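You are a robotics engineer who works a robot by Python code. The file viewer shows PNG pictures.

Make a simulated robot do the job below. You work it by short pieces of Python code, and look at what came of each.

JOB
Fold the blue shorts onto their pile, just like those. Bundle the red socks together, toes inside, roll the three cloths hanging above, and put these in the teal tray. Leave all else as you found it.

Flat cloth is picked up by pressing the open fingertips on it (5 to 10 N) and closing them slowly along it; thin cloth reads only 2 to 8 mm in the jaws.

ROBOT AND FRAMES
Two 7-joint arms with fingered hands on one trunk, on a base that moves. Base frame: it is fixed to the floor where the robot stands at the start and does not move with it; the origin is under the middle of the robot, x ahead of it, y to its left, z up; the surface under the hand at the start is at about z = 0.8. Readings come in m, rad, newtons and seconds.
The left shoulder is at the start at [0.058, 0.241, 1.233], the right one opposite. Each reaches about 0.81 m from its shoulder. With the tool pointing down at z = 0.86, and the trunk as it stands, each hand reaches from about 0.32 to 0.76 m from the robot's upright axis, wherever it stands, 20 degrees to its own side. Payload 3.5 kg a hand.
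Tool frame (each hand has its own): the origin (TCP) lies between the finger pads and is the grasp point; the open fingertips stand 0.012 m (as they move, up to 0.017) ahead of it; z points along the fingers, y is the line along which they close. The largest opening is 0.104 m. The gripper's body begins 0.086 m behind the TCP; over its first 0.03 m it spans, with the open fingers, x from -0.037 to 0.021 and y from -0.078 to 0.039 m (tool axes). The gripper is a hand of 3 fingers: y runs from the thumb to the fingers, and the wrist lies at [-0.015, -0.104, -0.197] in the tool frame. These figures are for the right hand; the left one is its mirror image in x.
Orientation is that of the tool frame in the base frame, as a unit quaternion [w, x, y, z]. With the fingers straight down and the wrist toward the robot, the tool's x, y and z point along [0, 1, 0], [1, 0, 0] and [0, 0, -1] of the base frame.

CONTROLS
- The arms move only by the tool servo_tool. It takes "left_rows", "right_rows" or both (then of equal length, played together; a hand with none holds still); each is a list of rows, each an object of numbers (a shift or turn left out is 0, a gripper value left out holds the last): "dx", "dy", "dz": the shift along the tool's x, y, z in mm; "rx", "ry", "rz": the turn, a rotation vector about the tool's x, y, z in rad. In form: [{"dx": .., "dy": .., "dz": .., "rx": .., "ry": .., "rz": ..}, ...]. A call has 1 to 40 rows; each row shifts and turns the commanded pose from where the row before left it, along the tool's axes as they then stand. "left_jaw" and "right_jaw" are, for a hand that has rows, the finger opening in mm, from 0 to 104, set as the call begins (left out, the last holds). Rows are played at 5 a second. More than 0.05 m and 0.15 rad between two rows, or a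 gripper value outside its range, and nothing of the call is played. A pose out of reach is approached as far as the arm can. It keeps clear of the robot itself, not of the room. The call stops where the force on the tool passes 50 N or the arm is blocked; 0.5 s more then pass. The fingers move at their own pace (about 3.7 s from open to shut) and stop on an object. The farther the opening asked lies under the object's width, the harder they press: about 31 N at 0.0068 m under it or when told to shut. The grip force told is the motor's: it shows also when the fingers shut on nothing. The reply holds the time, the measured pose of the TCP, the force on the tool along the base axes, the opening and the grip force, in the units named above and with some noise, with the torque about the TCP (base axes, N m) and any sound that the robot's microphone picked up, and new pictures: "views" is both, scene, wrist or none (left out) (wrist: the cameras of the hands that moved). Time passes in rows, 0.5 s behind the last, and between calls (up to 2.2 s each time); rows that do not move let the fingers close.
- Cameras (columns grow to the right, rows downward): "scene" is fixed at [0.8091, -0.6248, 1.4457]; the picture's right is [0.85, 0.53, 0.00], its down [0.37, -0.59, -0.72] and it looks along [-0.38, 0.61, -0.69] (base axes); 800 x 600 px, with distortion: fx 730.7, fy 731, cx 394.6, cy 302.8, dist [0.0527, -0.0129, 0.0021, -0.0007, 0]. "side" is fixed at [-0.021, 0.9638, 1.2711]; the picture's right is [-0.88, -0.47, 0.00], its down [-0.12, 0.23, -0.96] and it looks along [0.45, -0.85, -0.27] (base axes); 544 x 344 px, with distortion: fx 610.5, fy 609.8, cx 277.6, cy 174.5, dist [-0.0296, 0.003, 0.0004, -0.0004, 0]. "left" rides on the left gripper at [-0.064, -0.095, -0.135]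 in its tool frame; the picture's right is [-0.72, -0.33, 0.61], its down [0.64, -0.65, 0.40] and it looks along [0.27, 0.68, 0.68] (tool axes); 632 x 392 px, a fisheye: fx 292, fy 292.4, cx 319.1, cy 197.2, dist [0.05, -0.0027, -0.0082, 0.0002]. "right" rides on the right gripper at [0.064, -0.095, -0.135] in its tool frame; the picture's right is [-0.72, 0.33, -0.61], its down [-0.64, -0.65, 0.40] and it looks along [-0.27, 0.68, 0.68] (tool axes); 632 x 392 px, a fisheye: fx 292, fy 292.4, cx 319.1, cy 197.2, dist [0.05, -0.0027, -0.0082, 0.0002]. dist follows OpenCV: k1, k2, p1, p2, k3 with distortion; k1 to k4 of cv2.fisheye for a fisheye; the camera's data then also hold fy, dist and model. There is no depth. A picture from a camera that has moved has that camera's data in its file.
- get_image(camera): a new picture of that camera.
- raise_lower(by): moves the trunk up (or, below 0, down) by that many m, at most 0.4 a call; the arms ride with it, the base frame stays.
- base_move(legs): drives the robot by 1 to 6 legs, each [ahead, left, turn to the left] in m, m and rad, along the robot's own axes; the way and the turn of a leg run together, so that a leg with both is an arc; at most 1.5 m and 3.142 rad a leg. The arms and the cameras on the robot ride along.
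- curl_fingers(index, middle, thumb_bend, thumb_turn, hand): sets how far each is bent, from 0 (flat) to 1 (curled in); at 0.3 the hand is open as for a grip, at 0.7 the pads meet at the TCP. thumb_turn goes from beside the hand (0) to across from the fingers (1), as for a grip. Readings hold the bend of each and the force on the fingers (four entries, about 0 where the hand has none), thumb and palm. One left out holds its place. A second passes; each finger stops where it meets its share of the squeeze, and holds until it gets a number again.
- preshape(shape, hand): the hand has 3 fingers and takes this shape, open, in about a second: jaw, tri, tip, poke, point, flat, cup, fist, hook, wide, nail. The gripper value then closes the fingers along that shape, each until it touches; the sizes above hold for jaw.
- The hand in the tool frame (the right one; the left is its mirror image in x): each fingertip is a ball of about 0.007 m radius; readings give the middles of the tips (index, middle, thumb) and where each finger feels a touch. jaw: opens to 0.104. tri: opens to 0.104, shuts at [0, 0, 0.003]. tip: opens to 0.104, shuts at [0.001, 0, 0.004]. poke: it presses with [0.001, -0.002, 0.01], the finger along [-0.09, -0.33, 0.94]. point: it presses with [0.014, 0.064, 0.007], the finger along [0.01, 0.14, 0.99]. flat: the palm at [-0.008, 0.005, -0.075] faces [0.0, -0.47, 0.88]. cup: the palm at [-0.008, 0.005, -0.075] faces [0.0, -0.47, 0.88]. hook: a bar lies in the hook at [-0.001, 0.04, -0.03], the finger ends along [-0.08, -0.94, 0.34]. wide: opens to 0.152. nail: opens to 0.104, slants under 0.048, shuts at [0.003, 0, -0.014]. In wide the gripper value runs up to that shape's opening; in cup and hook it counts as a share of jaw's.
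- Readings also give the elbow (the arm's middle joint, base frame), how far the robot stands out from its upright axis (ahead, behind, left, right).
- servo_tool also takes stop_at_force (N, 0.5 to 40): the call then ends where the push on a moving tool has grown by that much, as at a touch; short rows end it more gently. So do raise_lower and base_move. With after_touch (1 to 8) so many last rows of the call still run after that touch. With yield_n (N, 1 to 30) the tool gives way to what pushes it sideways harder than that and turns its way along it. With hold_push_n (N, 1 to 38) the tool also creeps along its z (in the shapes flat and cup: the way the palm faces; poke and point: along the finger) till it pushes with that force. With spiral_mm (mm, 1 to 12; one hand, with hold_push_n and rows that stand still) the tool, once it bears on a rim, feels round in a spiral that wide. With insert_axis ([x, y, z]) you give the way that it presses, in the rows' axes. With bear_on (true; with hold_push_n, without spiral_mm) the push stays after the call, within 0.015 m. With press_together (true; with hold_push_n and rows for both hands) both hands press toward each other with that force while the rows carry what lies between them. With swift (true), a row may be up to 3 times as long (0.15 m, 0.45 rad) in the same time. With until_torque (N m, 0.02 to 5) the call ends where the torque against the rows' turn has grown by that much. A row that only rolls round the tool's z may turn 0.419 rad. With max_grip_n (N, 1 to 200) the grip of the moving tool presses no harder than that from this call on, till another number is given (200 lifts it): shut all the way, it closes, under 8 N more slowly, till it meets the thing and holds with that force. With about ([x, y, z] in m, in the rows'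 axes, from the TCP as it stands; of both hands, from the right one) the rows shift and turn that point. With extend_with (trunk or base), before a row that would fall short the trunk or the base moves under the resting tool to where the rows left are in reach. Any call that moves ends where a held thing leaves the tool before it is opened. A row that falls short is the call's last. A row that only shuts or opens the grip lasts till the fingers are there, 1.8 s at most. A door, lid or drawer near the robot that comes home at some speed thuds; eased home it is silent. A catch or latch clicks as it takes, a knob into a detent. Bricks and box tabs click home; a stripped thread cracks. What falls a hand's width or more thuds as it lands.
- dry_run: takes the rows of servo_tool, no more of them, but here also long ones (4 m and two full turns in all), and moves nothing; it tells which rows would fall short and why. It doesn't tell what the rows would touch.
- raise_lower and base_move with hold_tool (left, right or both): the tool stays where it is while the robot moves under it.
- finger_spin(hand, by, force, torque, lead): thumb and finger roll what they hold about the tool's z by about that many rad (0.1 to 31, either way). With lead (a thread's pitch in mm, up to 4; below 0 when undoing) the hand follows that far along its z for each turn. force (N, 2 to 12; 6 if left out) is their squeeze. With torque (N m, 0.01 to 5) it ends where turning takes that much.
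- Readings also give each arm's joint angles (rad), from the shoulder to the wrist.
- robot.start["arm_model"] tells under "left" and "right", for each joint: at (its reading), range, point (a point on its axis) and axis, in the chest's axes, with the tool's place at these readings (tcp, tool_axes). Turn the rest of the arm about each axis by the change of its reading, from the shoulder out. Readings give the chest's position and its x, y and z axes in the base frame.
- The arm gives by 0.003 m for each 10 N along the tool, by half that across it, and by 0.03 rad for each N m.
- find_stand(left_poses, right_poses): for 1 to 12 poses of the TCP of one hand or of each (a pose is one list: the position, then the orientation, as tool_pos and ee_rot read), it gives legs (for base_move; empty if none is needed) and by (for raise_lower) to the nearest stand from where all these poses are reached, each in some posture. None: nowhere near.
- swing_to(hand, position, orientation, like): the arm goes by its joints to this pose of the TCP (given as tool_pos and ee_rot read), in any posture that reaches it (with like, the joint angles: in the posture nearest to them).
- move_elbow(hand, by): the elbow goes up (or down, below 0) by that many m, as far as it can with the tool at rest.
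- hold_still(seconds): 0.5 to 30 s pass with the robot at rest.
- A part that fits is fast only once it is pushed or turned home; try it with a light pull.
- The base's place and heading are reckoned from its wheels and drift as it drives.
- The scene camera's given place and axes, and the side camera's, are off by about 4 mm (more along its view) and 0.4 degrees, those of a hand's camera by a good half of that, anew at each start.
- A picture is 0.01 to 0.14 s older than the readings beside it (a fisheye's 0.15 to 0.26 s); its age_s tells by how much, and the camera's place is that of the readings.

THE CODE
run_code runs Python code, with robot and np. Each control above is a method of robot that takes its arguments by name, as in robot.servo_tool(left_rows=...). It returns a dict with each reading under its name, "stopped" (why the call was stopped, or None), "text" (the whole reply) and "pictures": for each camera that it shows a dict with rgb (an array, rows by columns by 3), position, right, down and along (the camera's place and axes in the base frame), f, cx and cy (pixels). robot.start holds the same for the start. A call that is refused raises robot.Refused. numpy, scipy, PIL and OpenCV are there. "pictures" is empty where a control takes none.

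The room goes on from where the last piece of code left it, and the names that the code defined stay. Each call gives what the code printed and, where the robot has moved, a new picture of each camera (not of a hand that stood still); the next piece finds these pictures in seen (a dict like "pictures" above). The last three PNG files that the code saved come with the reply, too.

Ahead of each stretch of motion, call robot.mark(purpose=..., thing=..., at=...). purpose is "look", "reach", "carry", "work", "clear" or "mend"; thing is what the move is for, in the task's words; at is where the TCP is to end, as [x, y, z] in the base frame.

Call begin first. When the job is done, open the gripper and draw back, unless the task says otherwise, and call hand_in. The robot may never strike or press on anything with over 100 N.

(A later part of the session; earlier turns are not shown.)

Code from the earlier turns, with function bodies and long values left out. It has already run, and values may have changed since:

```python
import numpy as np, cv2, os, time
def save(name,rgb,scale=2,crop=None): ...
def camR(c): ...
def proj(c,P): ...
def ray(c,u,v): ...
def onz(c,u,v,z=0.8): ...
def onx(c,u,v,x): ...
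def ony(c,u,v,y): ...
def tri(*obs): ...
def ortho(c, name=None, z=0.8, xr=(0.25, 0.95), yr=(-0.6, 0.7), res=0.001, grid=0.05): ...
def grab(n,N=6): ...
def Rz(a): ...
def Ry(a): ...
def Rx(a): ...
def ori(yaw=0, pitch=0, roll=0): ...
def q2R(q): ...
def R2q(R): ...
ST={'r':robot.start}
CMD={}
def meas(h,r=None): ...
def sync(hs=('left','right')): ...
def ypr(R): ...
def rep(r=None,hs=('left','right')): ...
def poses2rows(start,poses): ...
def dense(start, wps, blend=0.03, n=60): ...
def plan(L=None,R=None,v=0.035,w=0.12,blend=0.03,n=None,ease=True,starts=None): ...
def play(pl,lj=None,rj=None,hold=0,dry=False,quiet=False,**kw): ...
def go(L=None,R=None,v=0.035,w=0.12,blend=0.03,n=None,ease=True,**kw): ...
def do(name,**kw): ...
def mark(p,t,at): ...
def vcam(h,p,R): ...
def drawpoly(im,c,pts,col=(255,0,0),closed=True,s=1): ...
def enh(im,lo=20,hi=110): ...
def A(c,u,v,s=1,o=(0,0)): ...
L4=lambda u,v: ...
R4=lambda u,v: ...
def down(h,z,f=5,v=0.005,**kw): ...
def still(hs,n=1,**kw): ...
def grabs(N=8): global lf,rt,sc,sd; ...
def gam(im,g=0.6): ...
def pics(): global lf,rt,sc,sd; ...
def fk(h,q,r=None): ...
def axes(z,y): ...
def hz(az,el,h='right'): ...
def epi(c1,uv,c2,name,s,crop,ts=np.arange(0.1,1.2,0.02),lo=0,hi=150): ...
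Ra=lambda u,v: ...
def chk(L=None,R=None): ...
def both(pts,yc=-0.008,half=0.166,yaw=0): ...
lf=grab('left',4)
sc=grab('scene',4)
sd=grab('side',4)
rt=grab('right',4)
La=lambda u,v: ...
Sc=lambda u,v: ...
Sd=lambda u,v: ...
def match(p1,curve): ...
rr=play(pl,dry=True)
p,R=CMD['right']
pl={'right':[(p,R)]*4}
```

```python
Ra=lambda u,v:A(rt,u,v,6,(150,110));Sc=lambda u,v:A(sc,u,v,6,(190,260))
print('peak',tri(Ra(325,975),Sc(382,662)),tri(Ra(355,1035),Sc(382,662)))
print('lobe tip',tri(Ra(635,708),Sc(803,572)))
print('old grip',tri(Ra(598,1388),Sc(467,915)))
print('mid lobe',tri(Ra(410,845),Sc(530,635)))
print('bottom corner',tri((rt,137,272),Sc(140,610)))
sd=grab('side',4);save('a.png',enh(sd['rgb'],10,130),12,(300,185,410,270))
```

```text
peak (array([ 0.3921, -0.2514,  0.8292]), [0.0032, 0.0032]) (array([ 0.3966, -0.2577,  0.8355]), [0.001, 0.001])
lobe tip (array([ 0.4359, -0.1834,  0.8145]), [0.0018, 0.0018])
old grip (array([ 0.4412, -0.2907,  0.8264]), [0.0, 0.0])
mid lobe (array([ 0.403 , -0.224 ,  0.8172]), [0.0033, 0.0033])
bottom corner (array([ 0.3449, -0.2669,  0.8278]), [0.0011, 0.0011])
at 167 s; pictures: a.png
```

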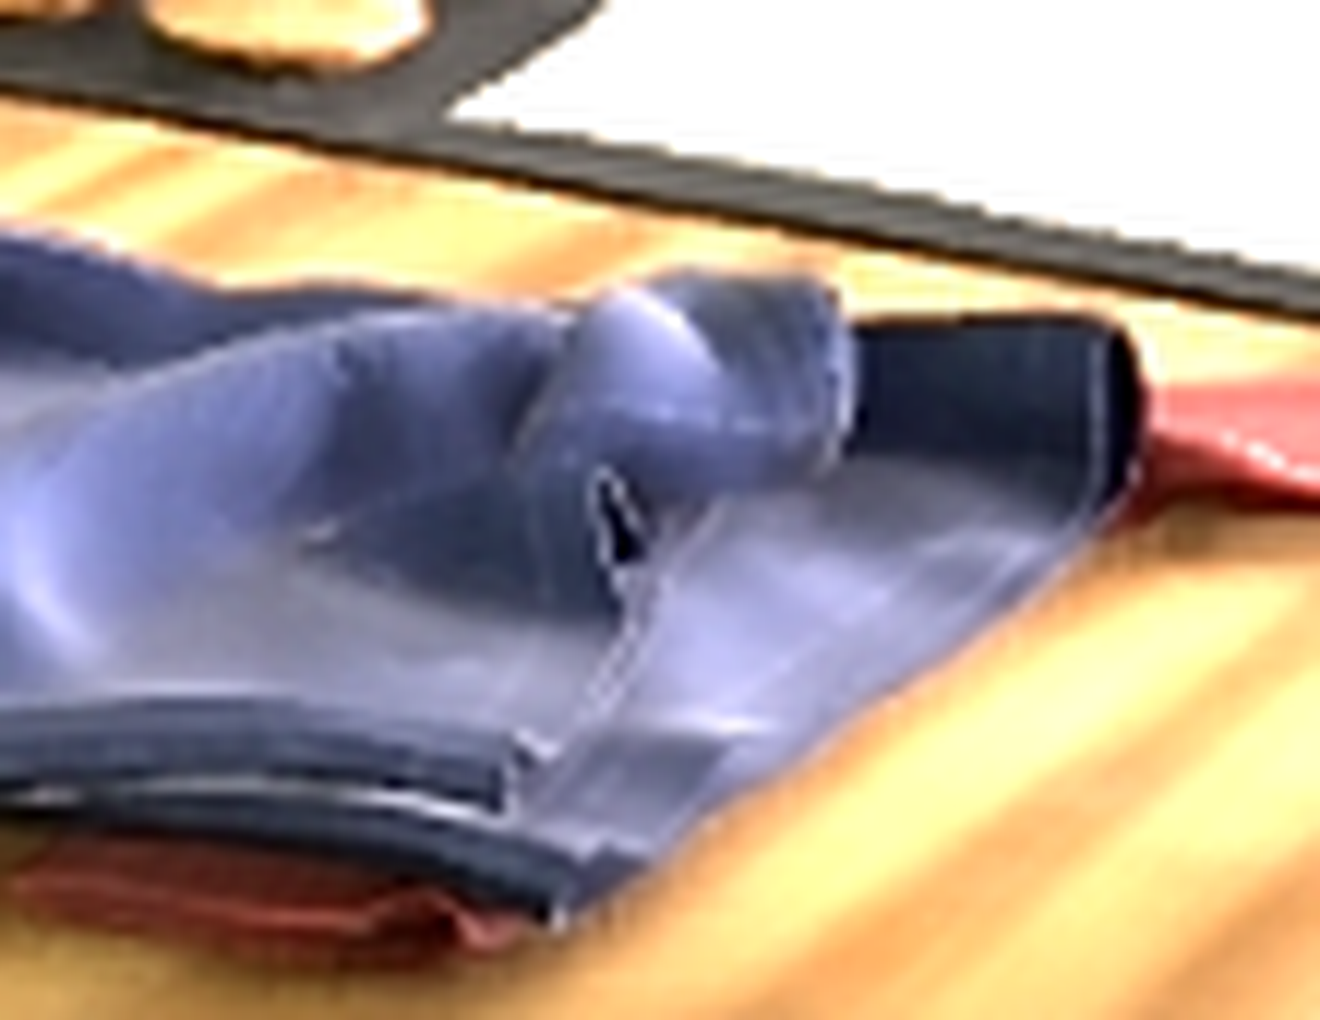

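```python
Rg=ori(42,0);pg=np.array([0.407,-0.260,0.8295])
mark('reach','blue shorts, top hem corner',pg)
pl=plan(R=[(pg+[0,0,0.04],Rg),(pg,Rg)],v=0.02,w=0.1)
rr=play(pl,dry=True)
if 'every row' in rr['text']:
    r=play(pl,rj=32)
    r=still('right',1,rj=0);print(r['right_fingertips'])
    mark('work','blue shorts, top hem corner',(0.36,-0.285,0.85))
    r=go(R=[((0.395,-0.265,0.87),ori(55,5)),((0.365,-0.28,0.865),ori(70,10))],v=0.02)
    pics();ortho(sc,'o1.png',z=0.81,xr=(0.3,0.88),yr=(-0.38,0.08),res=0.0005);save('a.png',enh(rt['rgb'],10,150),5,(150,90,430,370))
```

```text
dry 9 every row is in reach
right fingertips at the last pose, as now bent (base frame): [[0.426, -0.234, 0.825], [0.438, -0.247, 0.825], [0.382, -0.282, 0.826]]
t 169.7 stopped: None
  right [ 0.406  -0.2601  0.8297] ypr [42.2 -0.2  0.3] err [-1.  -0.1  0.2] F [0.1, 0.1, 1.2] gap 0.0329 grip 0.0 ff [0.0, 0.0, 0.0, 0.1, 0.0, 0.0] q [ 0.68  0.98 -1.37  2.33  0.32 -0.96  0.75]
   ["right joints allow a turn about the tool's z of: [1.745, -4.712]"]
t 172.2 stopped: None
  right [ 0.4063 -0.26    0.8297] ypr [42.2 -0.2  0.2] err [-0.7  0.   0.2] F [1.0, 0.6, 1.4] gap 0.0 grip 31.1 ff [0.0, 0.0, 0.0, 0.0, 0.1, 0.1] q [ 0.68  0.98 -1.37  2.33  0.32 -0.96  0.75]
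   ["right joints allow a turn about the tool's z of: [1.745, -4.712]"]
[[0.0063, 0.0009, 0.0042], [-0.0112, 0.0017, 0.0035], [-0.0001, -0.0108, 0.0035]]
t 173.9 stopped: None
  right [ 0.3663 -0.2793  0.8653] ypr [70.1 10.3 -0.3] err [1.3 0.7 0.3] F [5.6, 2.0, -0.8] gap 0.0 grip 31.2 ff [0.0, 0.0, 0.0, 0.0, 0.0, 0.0] q [ 0.87  1.27 -1.57  2.38  0.79 -0.41  0.04]
   ["right joints allow a turn about the tool's z of: [0.524, 0.0]"]
at 174 s; pictures: scene, right, side, o1.png, a.png
```

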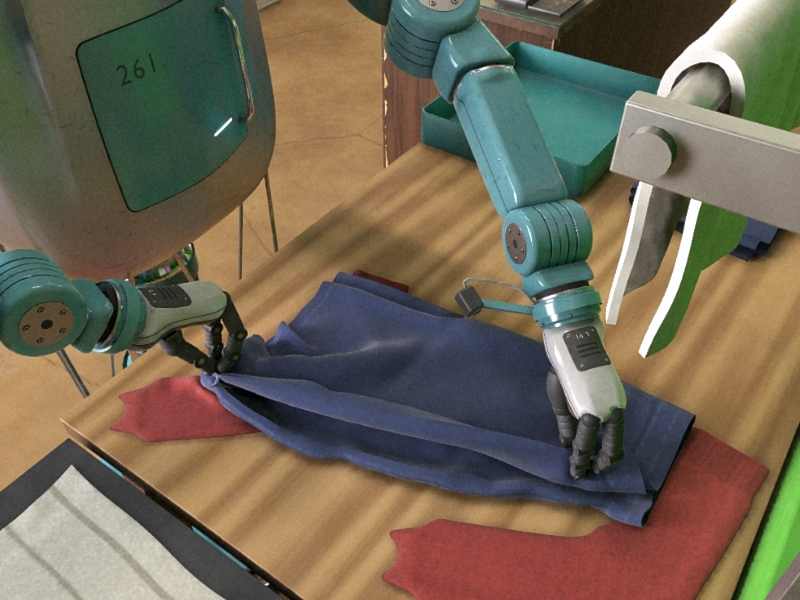

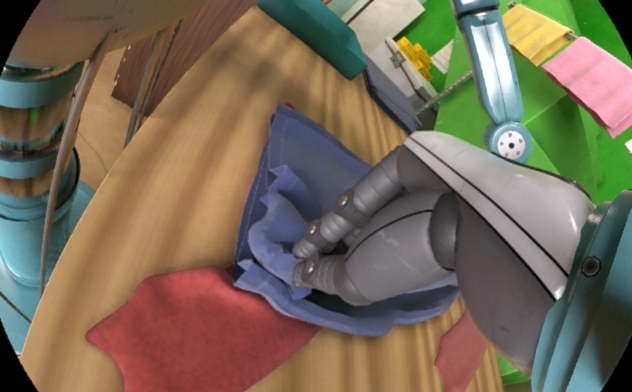

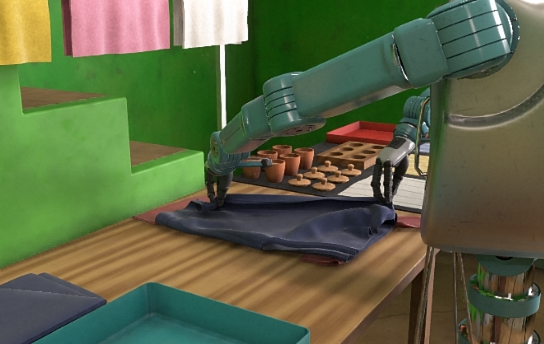

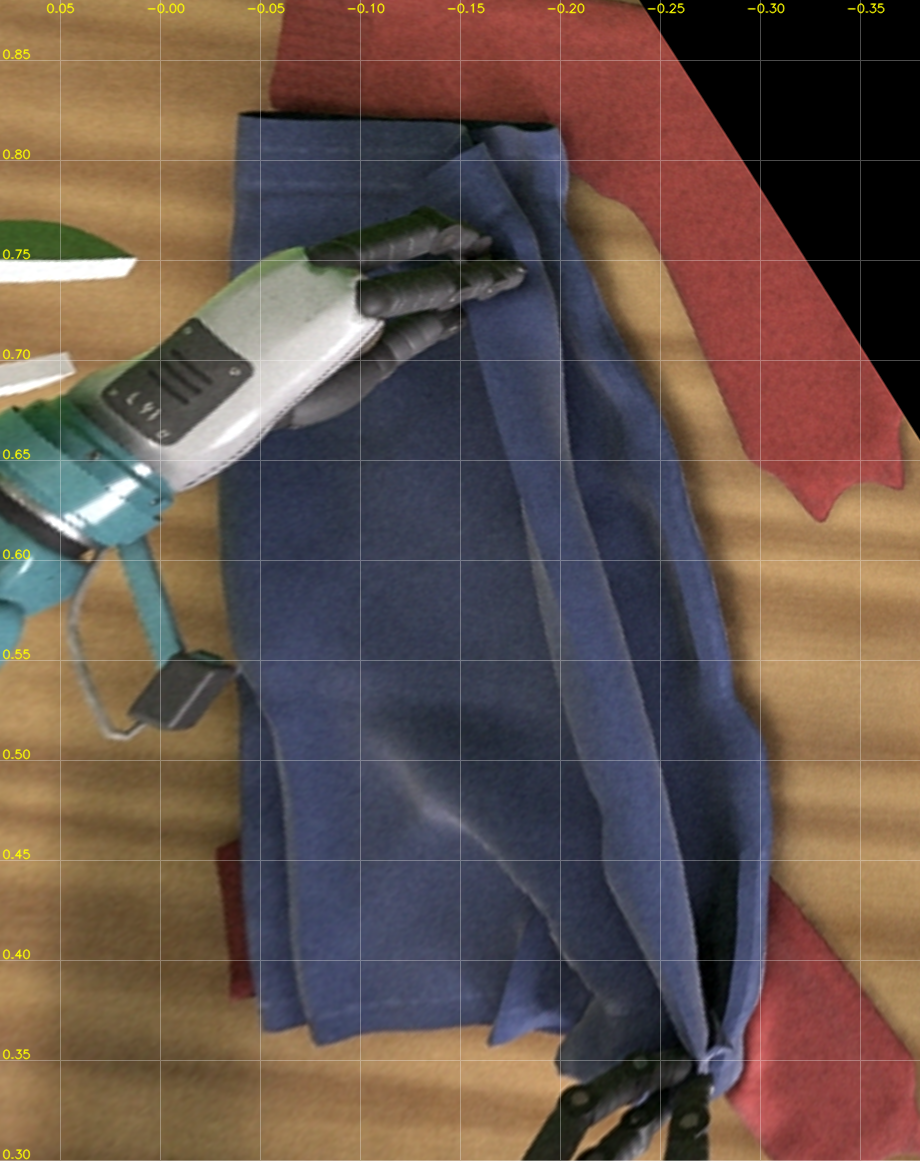

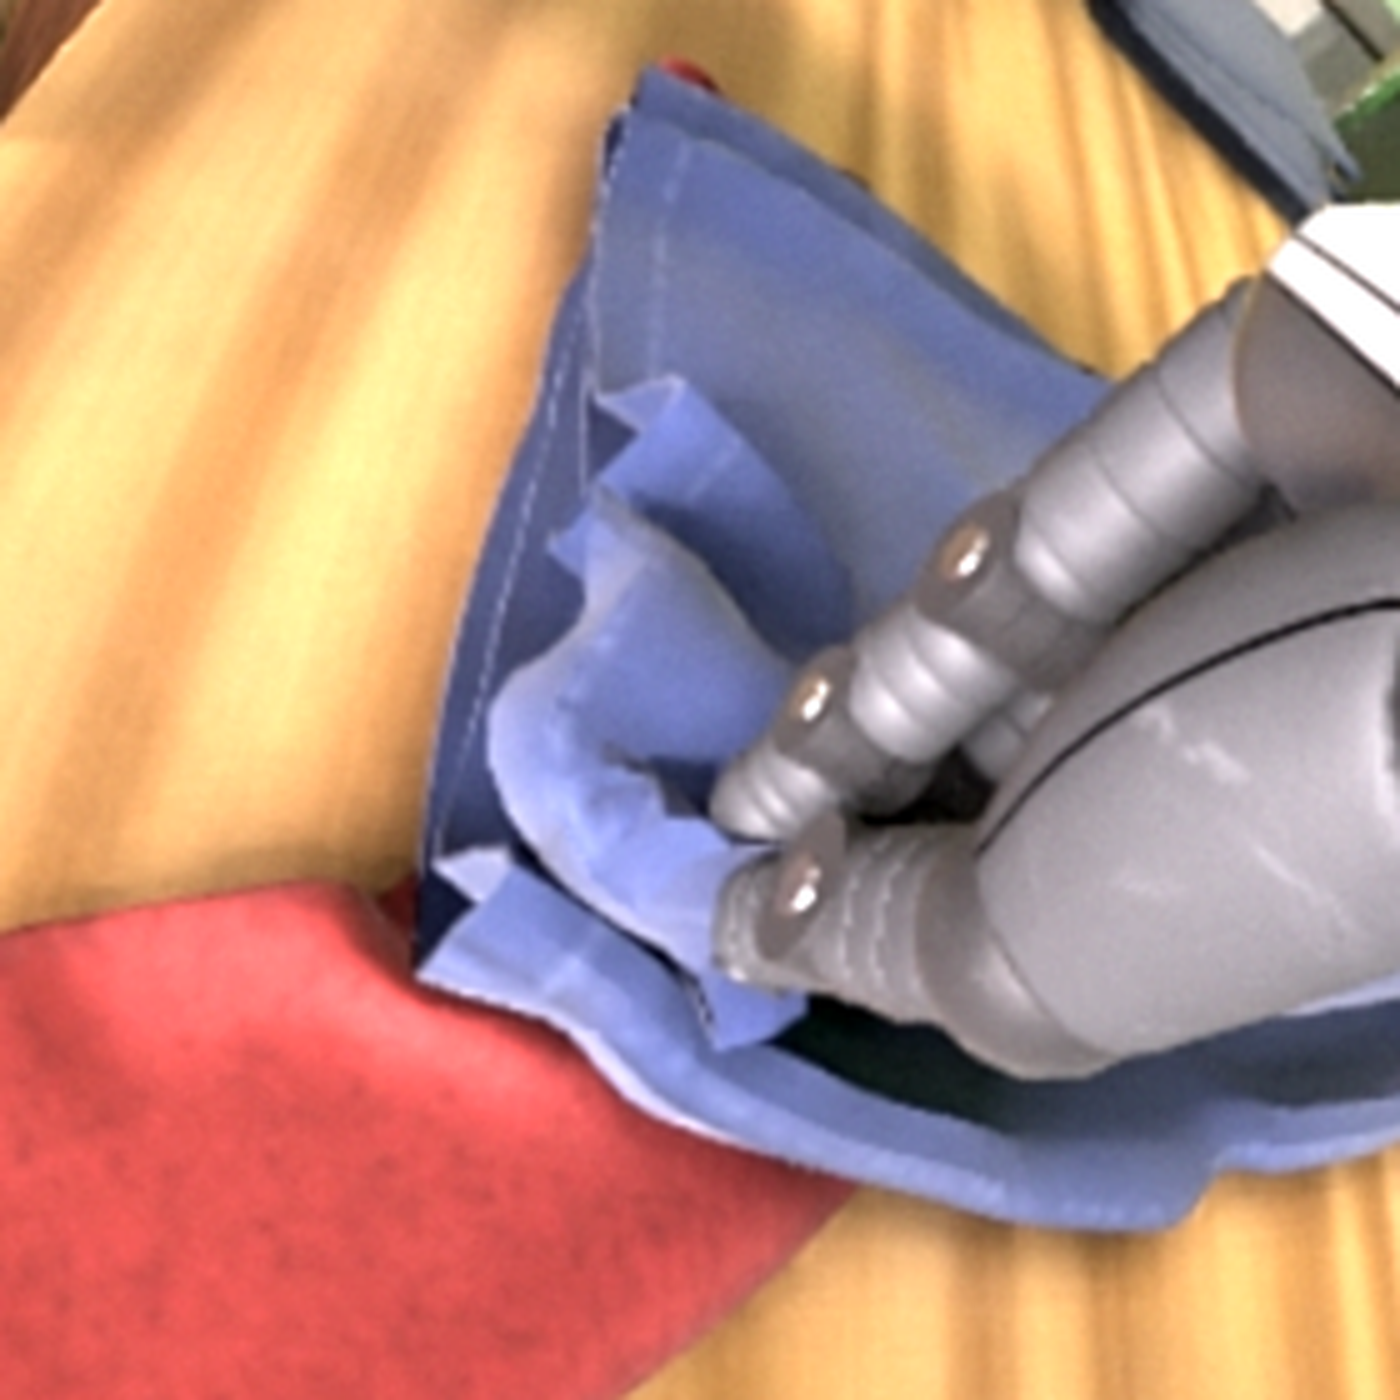

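```python
mark('mend','blue shorts',(0.37,-0.245,0.84))
up=plan(R=[((0.372,-0.20,0.96),ori(76,8)),((0.372,-0.11,1.02),ori(80,5)),((0.372,-0.035,1.035),ori(82,5))],
        L=[((0.746,-0.13,0.91),ori(-44,12)),((0.746,-0.07,0.965),ori(-48,6)),((0.746,-0.015,0.985),ori(-50,0))],v=0.032)
dn=plan(R=[((0.372,-0.11,0.99),ori(82,10)),((0.372,-0.19,0.915),ori(80,18)),((0.372,-0.245,0.845),ori(78,22))],
        L=[((0.746,-0.07,0.945),ori(-45,0)),((0.746,-0.12,0.89),ori(-38,4)),((0.746,-0.155,0.836),ori(-30,10))],v=0.027,starts={h:up[h][-1] for h in up})
pl={h:up[h]+dn[h] for h in up}
print([round(float(np.linalg.norm(a[0]-b[0])),3) for a,b in zip(pl['left'],pl['right'])])
rr=play(pl,dry=True)
if 'every row' in rr['text']:
    r=play(pl)
    pics();ortho(sc,'o1.png',z=0.81,xr=(0.3,0.88),yr=(-0.38,0.08),res=0.0005);save('a.png',enh(sd['rgb'],10,150),5,(130,140,420,290))
```

```text
[0.393, 0.39, 0.388, 0.385, 0.383, 0.382, 0.381, 0.38, 0.379, 0.378, 0.378, 0.378, 0.378, 0.378, 0.379, 0.379, 0.38, 0.38, 0.381, 0.382, 0.383, 0.384, 0.385]
dry 23 right hand would fall short: row 5 (row 5: joint 4 at its end (1 is at the shoulder); short by 0.031 m and 0.017 rad; another posture of the arm reaches the last pose; with extend_with the robot looks for a place from which the rows are in reach)
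left fingertips at the last pose, as now bent (base frame): [[0.746, -0.161, 0.833], [0.75, -0.144, 0.833], [0.735, -0.15, 0.83]]
right fingertips at the last pose, as now bent (base frame): [[0.366, -0.241, 0.842], [0.383, -0.244, 0.841], [0.371, -0.253, 0.838]]
at 174 s; pictures: scene, side
```

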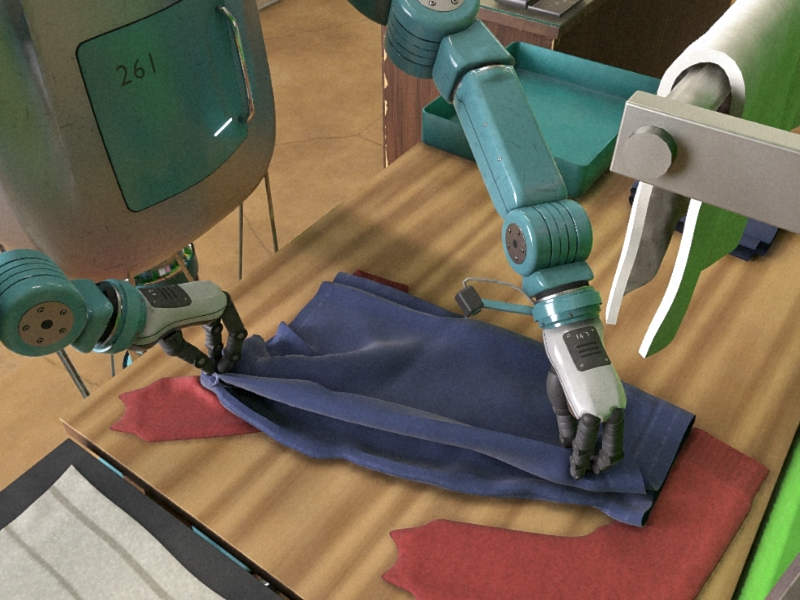

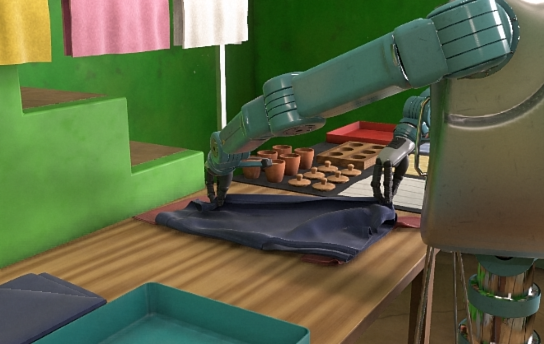

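```python
pics()
print(CMD)
save('a.png',sc['rgb'],2)
ortho(sc,'o1.png',z=0.81,xr=(0.25,0.95),yr=(-0.45,0.15),res=0.0007,grid=0.05)
```

```text
{'left': (array([ 0.746, -0.18 ,  0.838]), array([[ 0.6428,  0.7364,  0.2112],
       [ 0.766 , -0.6179, -0.1772],
       [ 0.    ,  0.2756, -0.9613]])), 'right': (array([ 0.365, -0.28 ,  0.865]), array([[-0.9397,  0.3368,  0.0594],
       [ 0.342 ,  0.9254,  0.1632],
       [ 0.    ,  0.1736, -0.9848]]))}
at 174 s; pictures: a.png, o1.png
```

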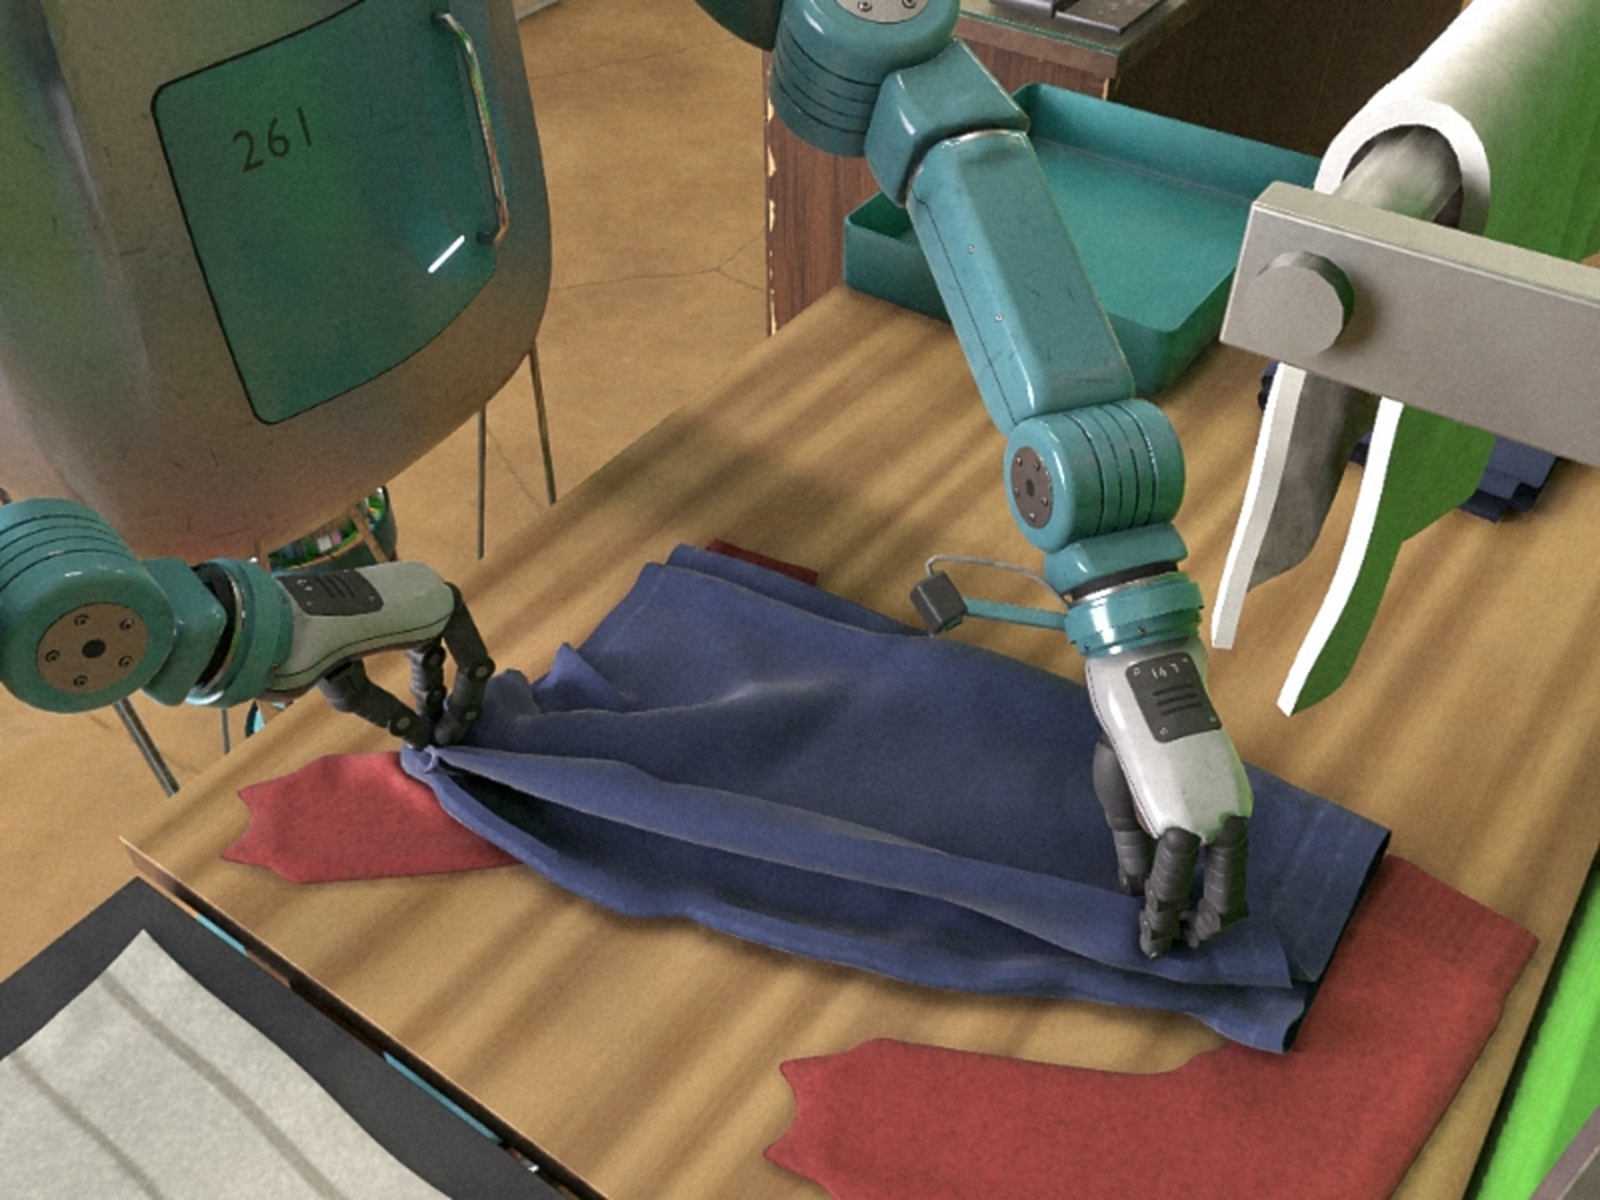

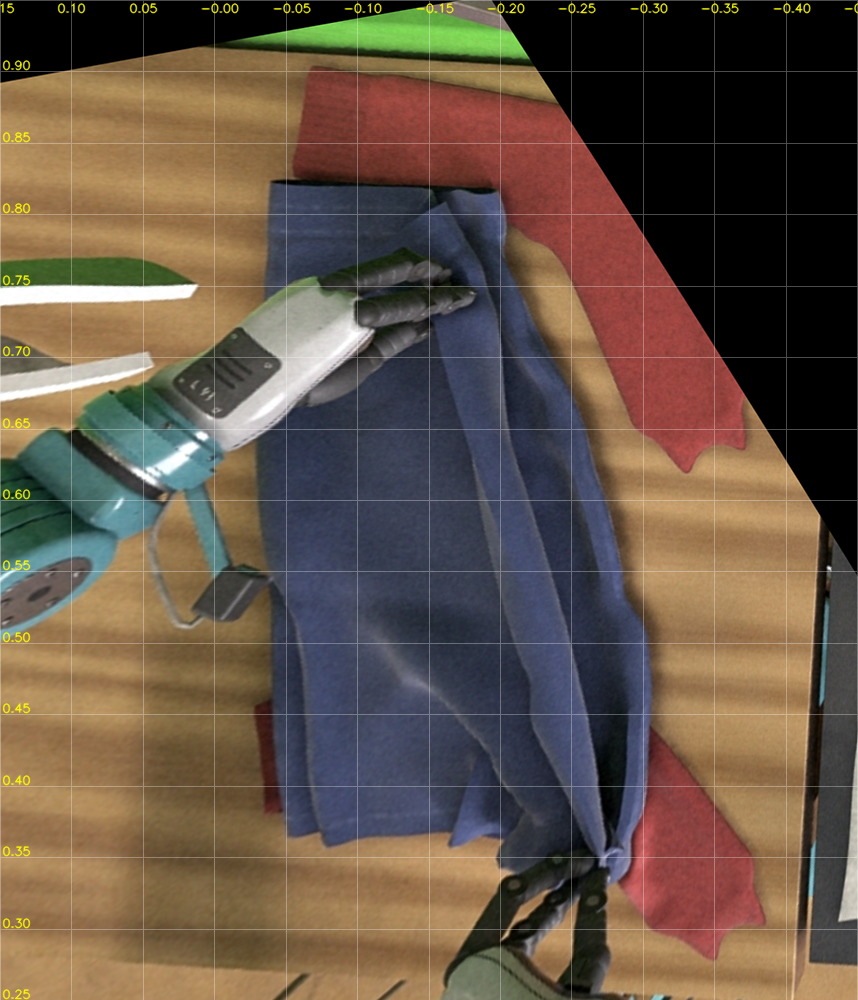

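```python
save('a.png',sd['rgb'],2.5)
save('b.png',lf['rgb'],2.2)
save('c.png',rt['rgb'],2.2)
print(ST['r']['text'])
```

```text
time_s: 173.9
left_tool_pos: [0.744, -0.1805, 0.838]
left_ee_rot: [0.128, 0.898, 0.418, 0.057]
left_ft_force: [-3.7, -1.2, 0.0]
left_moment: [-0.03, 0.09, -0.08]
left_finger_gap: 0.0
left_finger_force: 31.0
left_shape: jaw
left_bend: [0.7, 0.72, 0.69, 1.0]
left_finger forces: [0.1, 0.0, 0.1, 0.1, 0.0, 0.0]
left_fingertips: [[-0.0067, 0.0036, 0.0045], [0.0109, -0.0018, 0.0032], [-0.0017, -0.0123, 0.0046]]
left_joint angles: [1.3, -0.049, -1.822, 0.586, 1.607, -0.208, -0.066]
left_elbow: [0.423, 0.069, 1.117]
right_tool_pos: [0.3663, -0.2793, 0.8653]
right_ee_rot: [0.018, 0.172, 0.981, 0.088]
right_ft_force: [5.6, 2.0, -0.8]
right_moment: [0.06, -0.01, 0.11]
right_finger_gap: 0.0
right_finger_force: 31.2
right_shape: jaw
right_bend: [0.71, 0.71, 0.7, 1.0]
right_finger forces: [0.0, 0.0, 0.0, 0.0, 0.0, 0.0]
right_fingertips: [[0.0063, 0.0009, 0.0042], [-0.0113, 0.0019, 0.0054], [-0.001, -0.0101, 0.0034]]
right_joint angles: [0.869, 1.272, -1.571, 2.375, 0.787, -0.414, 0.037]
right_elbow: [0.228, -0.649, 1.15]
right joints allow a turn about the tool's z of: [0.524, 0.0]
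trunk travel left (down, up): [-0.33, 0.424]
robot x, y, heading: [0.091, -0.1305, 0.002]
stands out: [0.69, 0.24, 0.3, 0.58]
chest position: [0.1271, -0.1293, 1.236]
chest axes: [[0.9945, 0.0018, -0.1046], [-0.0018, 1.0, 0.0], [0.1046, 0.0002, 0.9945]]
at 174 s; pictures: a.png, b.png, c.png
```

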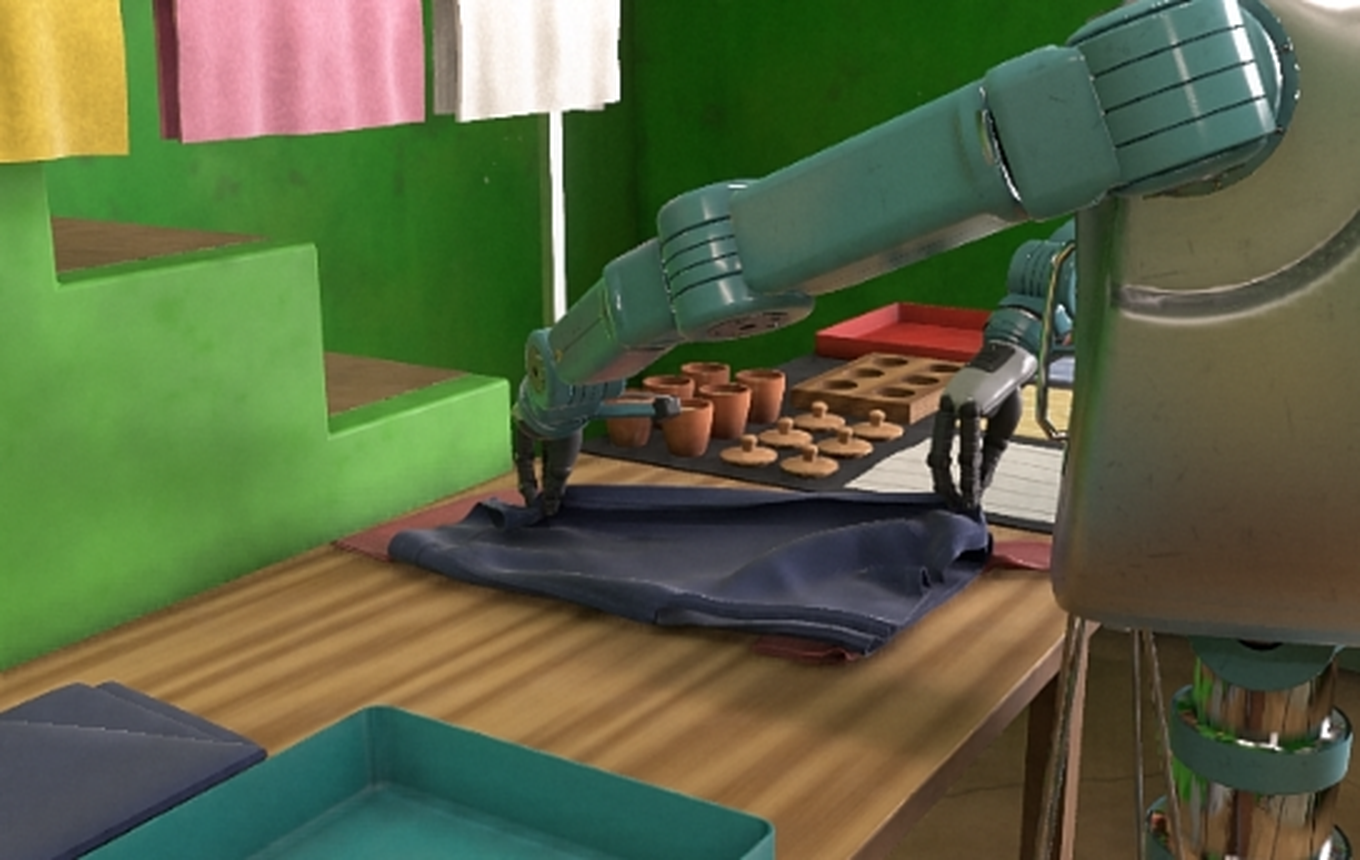

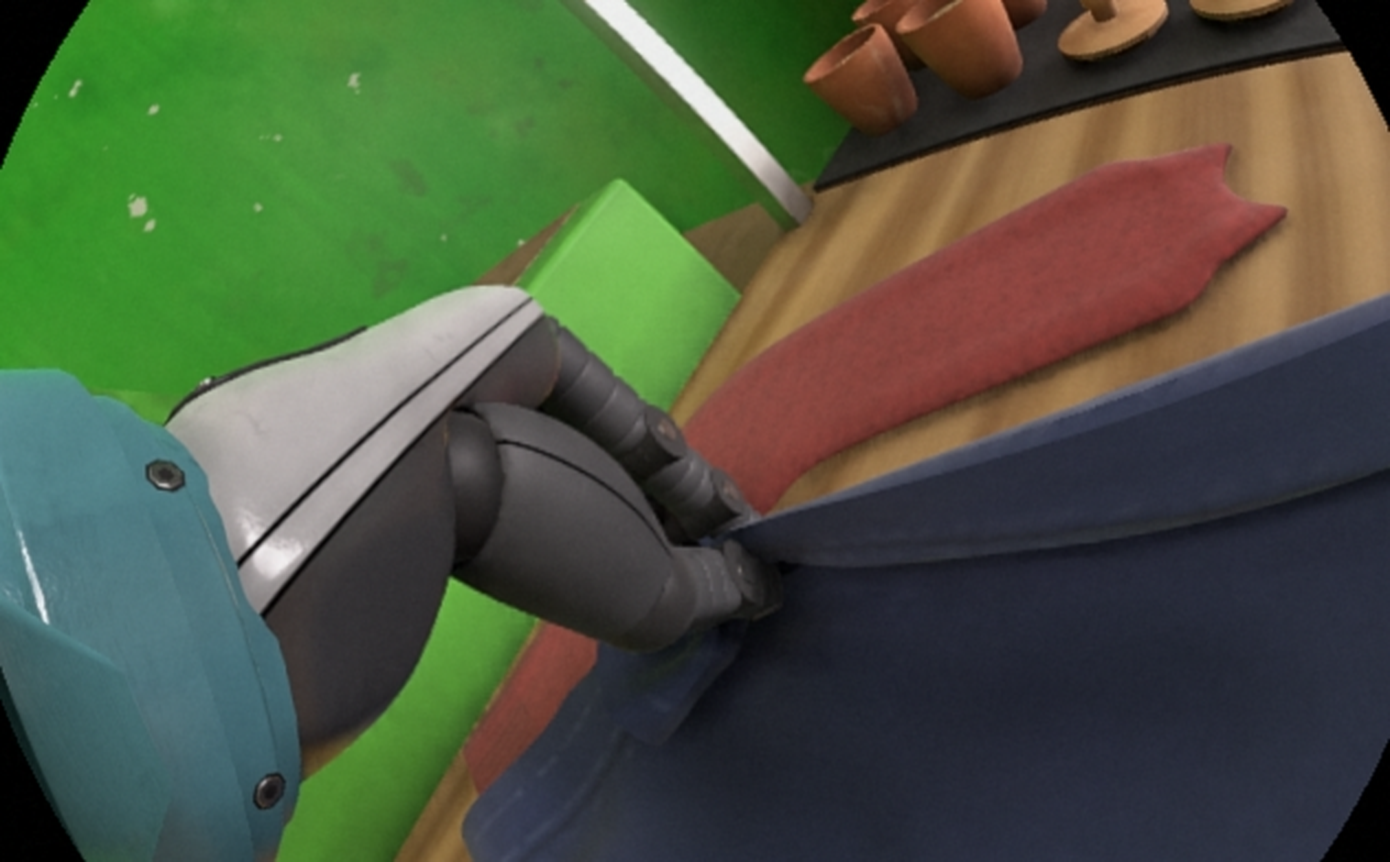

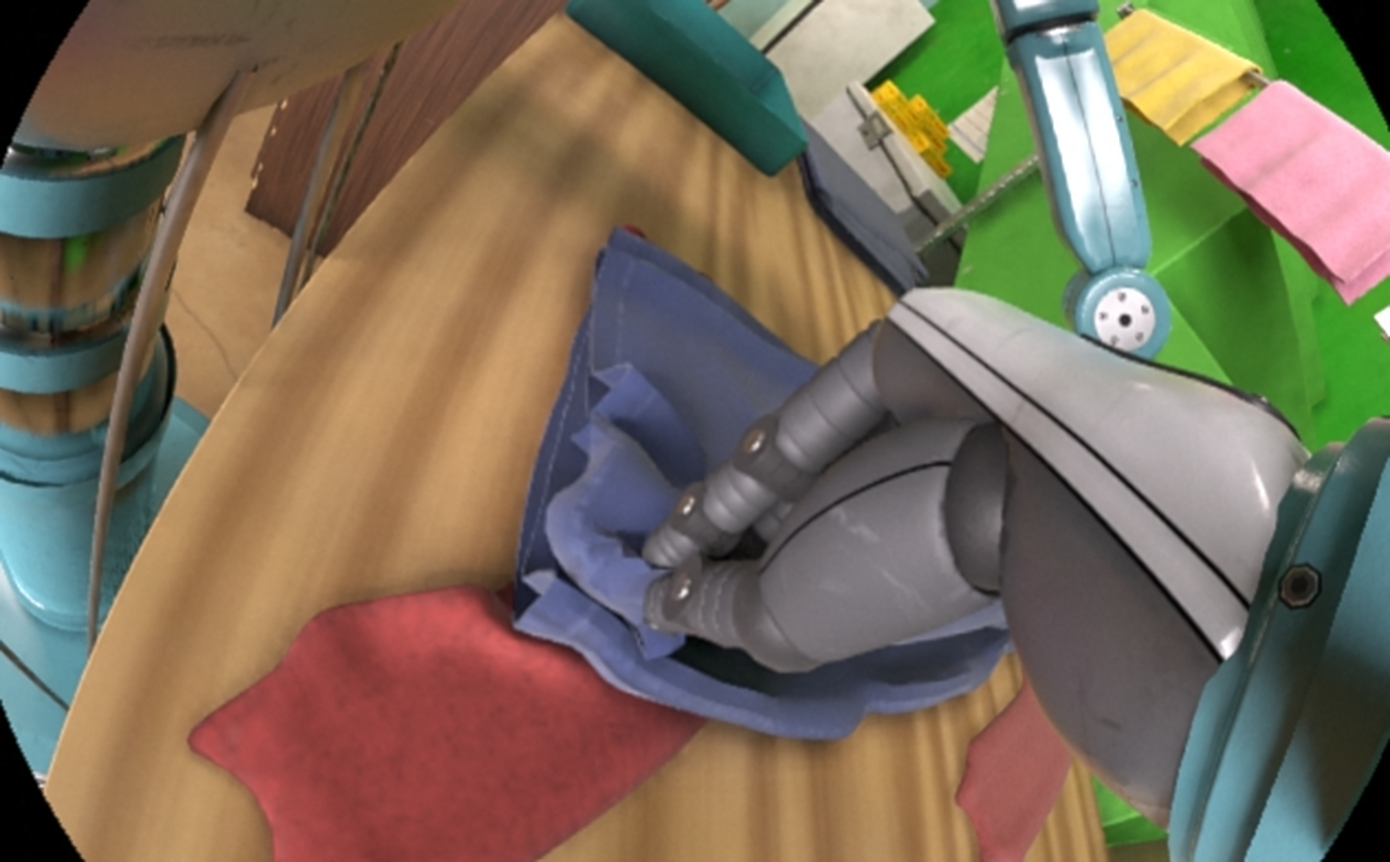

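```python
for yaw,pit in ((85,45),(80,40),(90,50)):
    Rw=[((0.378,-0.21,0.935),ori(yaw-5,pit-5)),((0.378,-0.12,1.0),ori(yaw,pit)),((0.378,-0.04,1.035),ori(yaw,pit))]
    Lw=[((0.746,-0.135,0.905),ori(-42,16)),((0.746,-0.075,0.965),ori(-48,14)),((0.746,-0.015,1.0),ori(-55,12))]
    pl=plan(L=Lw,R=Rw,v=0.03)
    rr=play(pl,dry=True)
    Rw2=[((0.378,-0.16,0.92),ori(yaw,pit)),((0.376,-0.255,0.838),ori(yaw,pit))]
    Lw2=[((0.746,-0.11,0.905),ori(-45,14)),((0.746,-0.185,0.834),ori(-40,16))]
    pl=plan(L=Lw+Lw2,R=Rw+Rw2,v=0.03)
    rr=play(pl,dry=True)
```

```text
dry 13 every row is in reach
left fingertips at the last pose, as now bent (base frame): [[0.743, -0.021, 0.997], [0.754, -0.007, 0.997], [0.738, -0.007, 0.994]]
right fingertips at the last pose, as now bent (base frame): [[0.372, -0.036, 1.033], [0.389, -0.036, 1.033], [0.378, -0.044, 1.025]]
dry 22 every row is in reach
left fingertips at the last pose, as now bent (base frame): [[0.745, -0.191, 0.831], [0.752, -0.175, 0.831], [0.736, -0.179, 0.827]]
right fingertips at the last pose, as now bent (base frame): [[0.37, -0.251, 0.836], [0.387, -0.251, 0.836], [0.376, -0.259, 0.828]]
dry 12 every row is in reach
left fingertips at the last pose, as now bent (base frame): [[0.743, -0.021, 0.997], [0.754, -0.007, 0.997], [0.738, -0.006, 0.994]]
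right fingertips at the last pose, as now bent (base frame): [[0.372, -0.036, 1.033], [0.389, -0.037, 1.033], [0.377, -0.045, 1.026]]
dry 21 every row is in reach
left fingertips at the last pose, as now bent (base frame): [[0.745, -0.191, 0.831], [0.752, -0.175, 0.831], [0.736, -0.179, 0.827]]
right fingertips at the last pose, as now bent (base frame): [[0.37, -0.25, 0.836], [0.387, -0.252, 0.835], [0.375, -0.26, 0.829]]
dry 14 every row is in reach
left fingertips at the last pose, as now bent (base frame): [[0.743, -0.021, 0.997], [0.754, -0.007, 0.997], [0.738, -0.007, 0.994]]
right fingertips at the last pose, as now bent (base frame): [[0.372, -0.036, 1.033], [0.389, -0.035, 1.033], [0.379, -0.043, 1.025]]
dry 22 every row is in reach
left fingertips at the last pose, as now bent (base frame): [[0.745, -0.191, 0.831], [0.752, -0.175, 0.831], [0.736, -0.179, 0.827]]
right fingertips at the last pose, as now bent (base frame): [[0.369, -0.251, 0.836], [0.386, -0.25, 0.836], [0.376, -0.258, 0.828]]
at 174 s; pictures: scene, side
```

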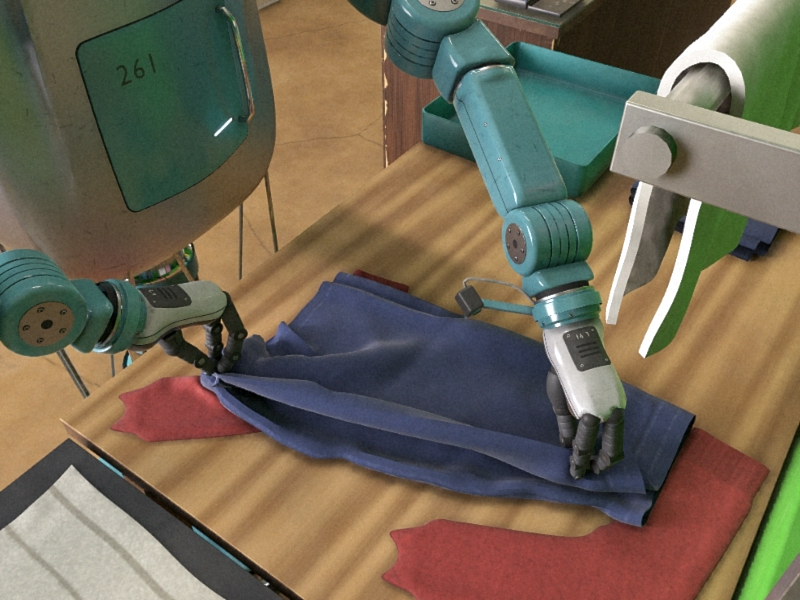

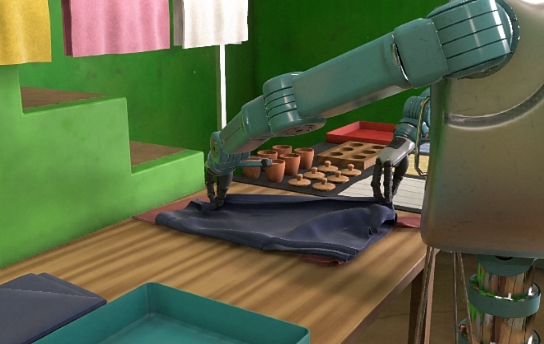

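```python
yaw,pit=85,45
Rw=[((0.373,-0.21,0.935),ori(yaw-5,pit-5)),((0.371,-0.12,1.0),ori(yaw,pit)),((0.368,-0.04,1.04),ori(yaw,pit))]
Lw=[((0.746,-0.135,0.905),ori(-42,16)),((0.746,-0.075,0.965),ori(-48,14)),((0.746,-0.012,1.005),ori(-55,12))]
pl=plan(L=Lw,R=Rw,v=0.03)
rr=play(pl,dry=True)
if 'every row' in rr['text']:
    mark('mend','blue shorts',(0.746,-0.012,1.005))
    play(pl)
    pics()
    save('a.png',sc['rgb'],2)
    save('b.png',sd['rgb'],2.5)
```

```text
dry 13 every row is in reach
left fingertips at the last pose, as now bent (base frame): [[0.743, -0.018, 1.002], [0.754, -0.004, 1.002], [0.738, -0.003, 0.999]]
right fingertips at the last pose, as now bent (base frame): [[0.362, -0.036, 1.038], [0.379, -0.036, 1.038], [0.368, -0.044, 1.03]]
t 177.4 stopped: None
  left [ 0.7454 -0.0112  1.0054] ypr [-54.8  12.1  -0.1] err [-0.6  0.8  0.4] F [0.6, 0.1, -1.0] gap 0.0 grip 31.0 ff [0.0, 0.0, 0.0, 0.1, 0.0, 0.0] q [ 1.57  0.5  -1.57  1.04  2.   -0.73 -0.66]
  right [ 0.3676 -0.0398  1.0401] ypr [85.2 45.   0.1] err [-0.4  0.2  0.1] F [1.2, -1.0, -1.4] gap 0.0 grip 31.1 ff [0.0, 0.0, 0.0, 0.0, 0.1, 0.0] q [ 0.77  0.61 -1.19  2.35  0.91 -0.47 -0.01]
   ["left joints allow a turn about the tool's z of: [0.349, -0.175]", "right joints allow a turn about the tool's z of: [0.0, -0.175]"]
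at 178 s; pictures: scene, right, left, side, a.png, b.png
```

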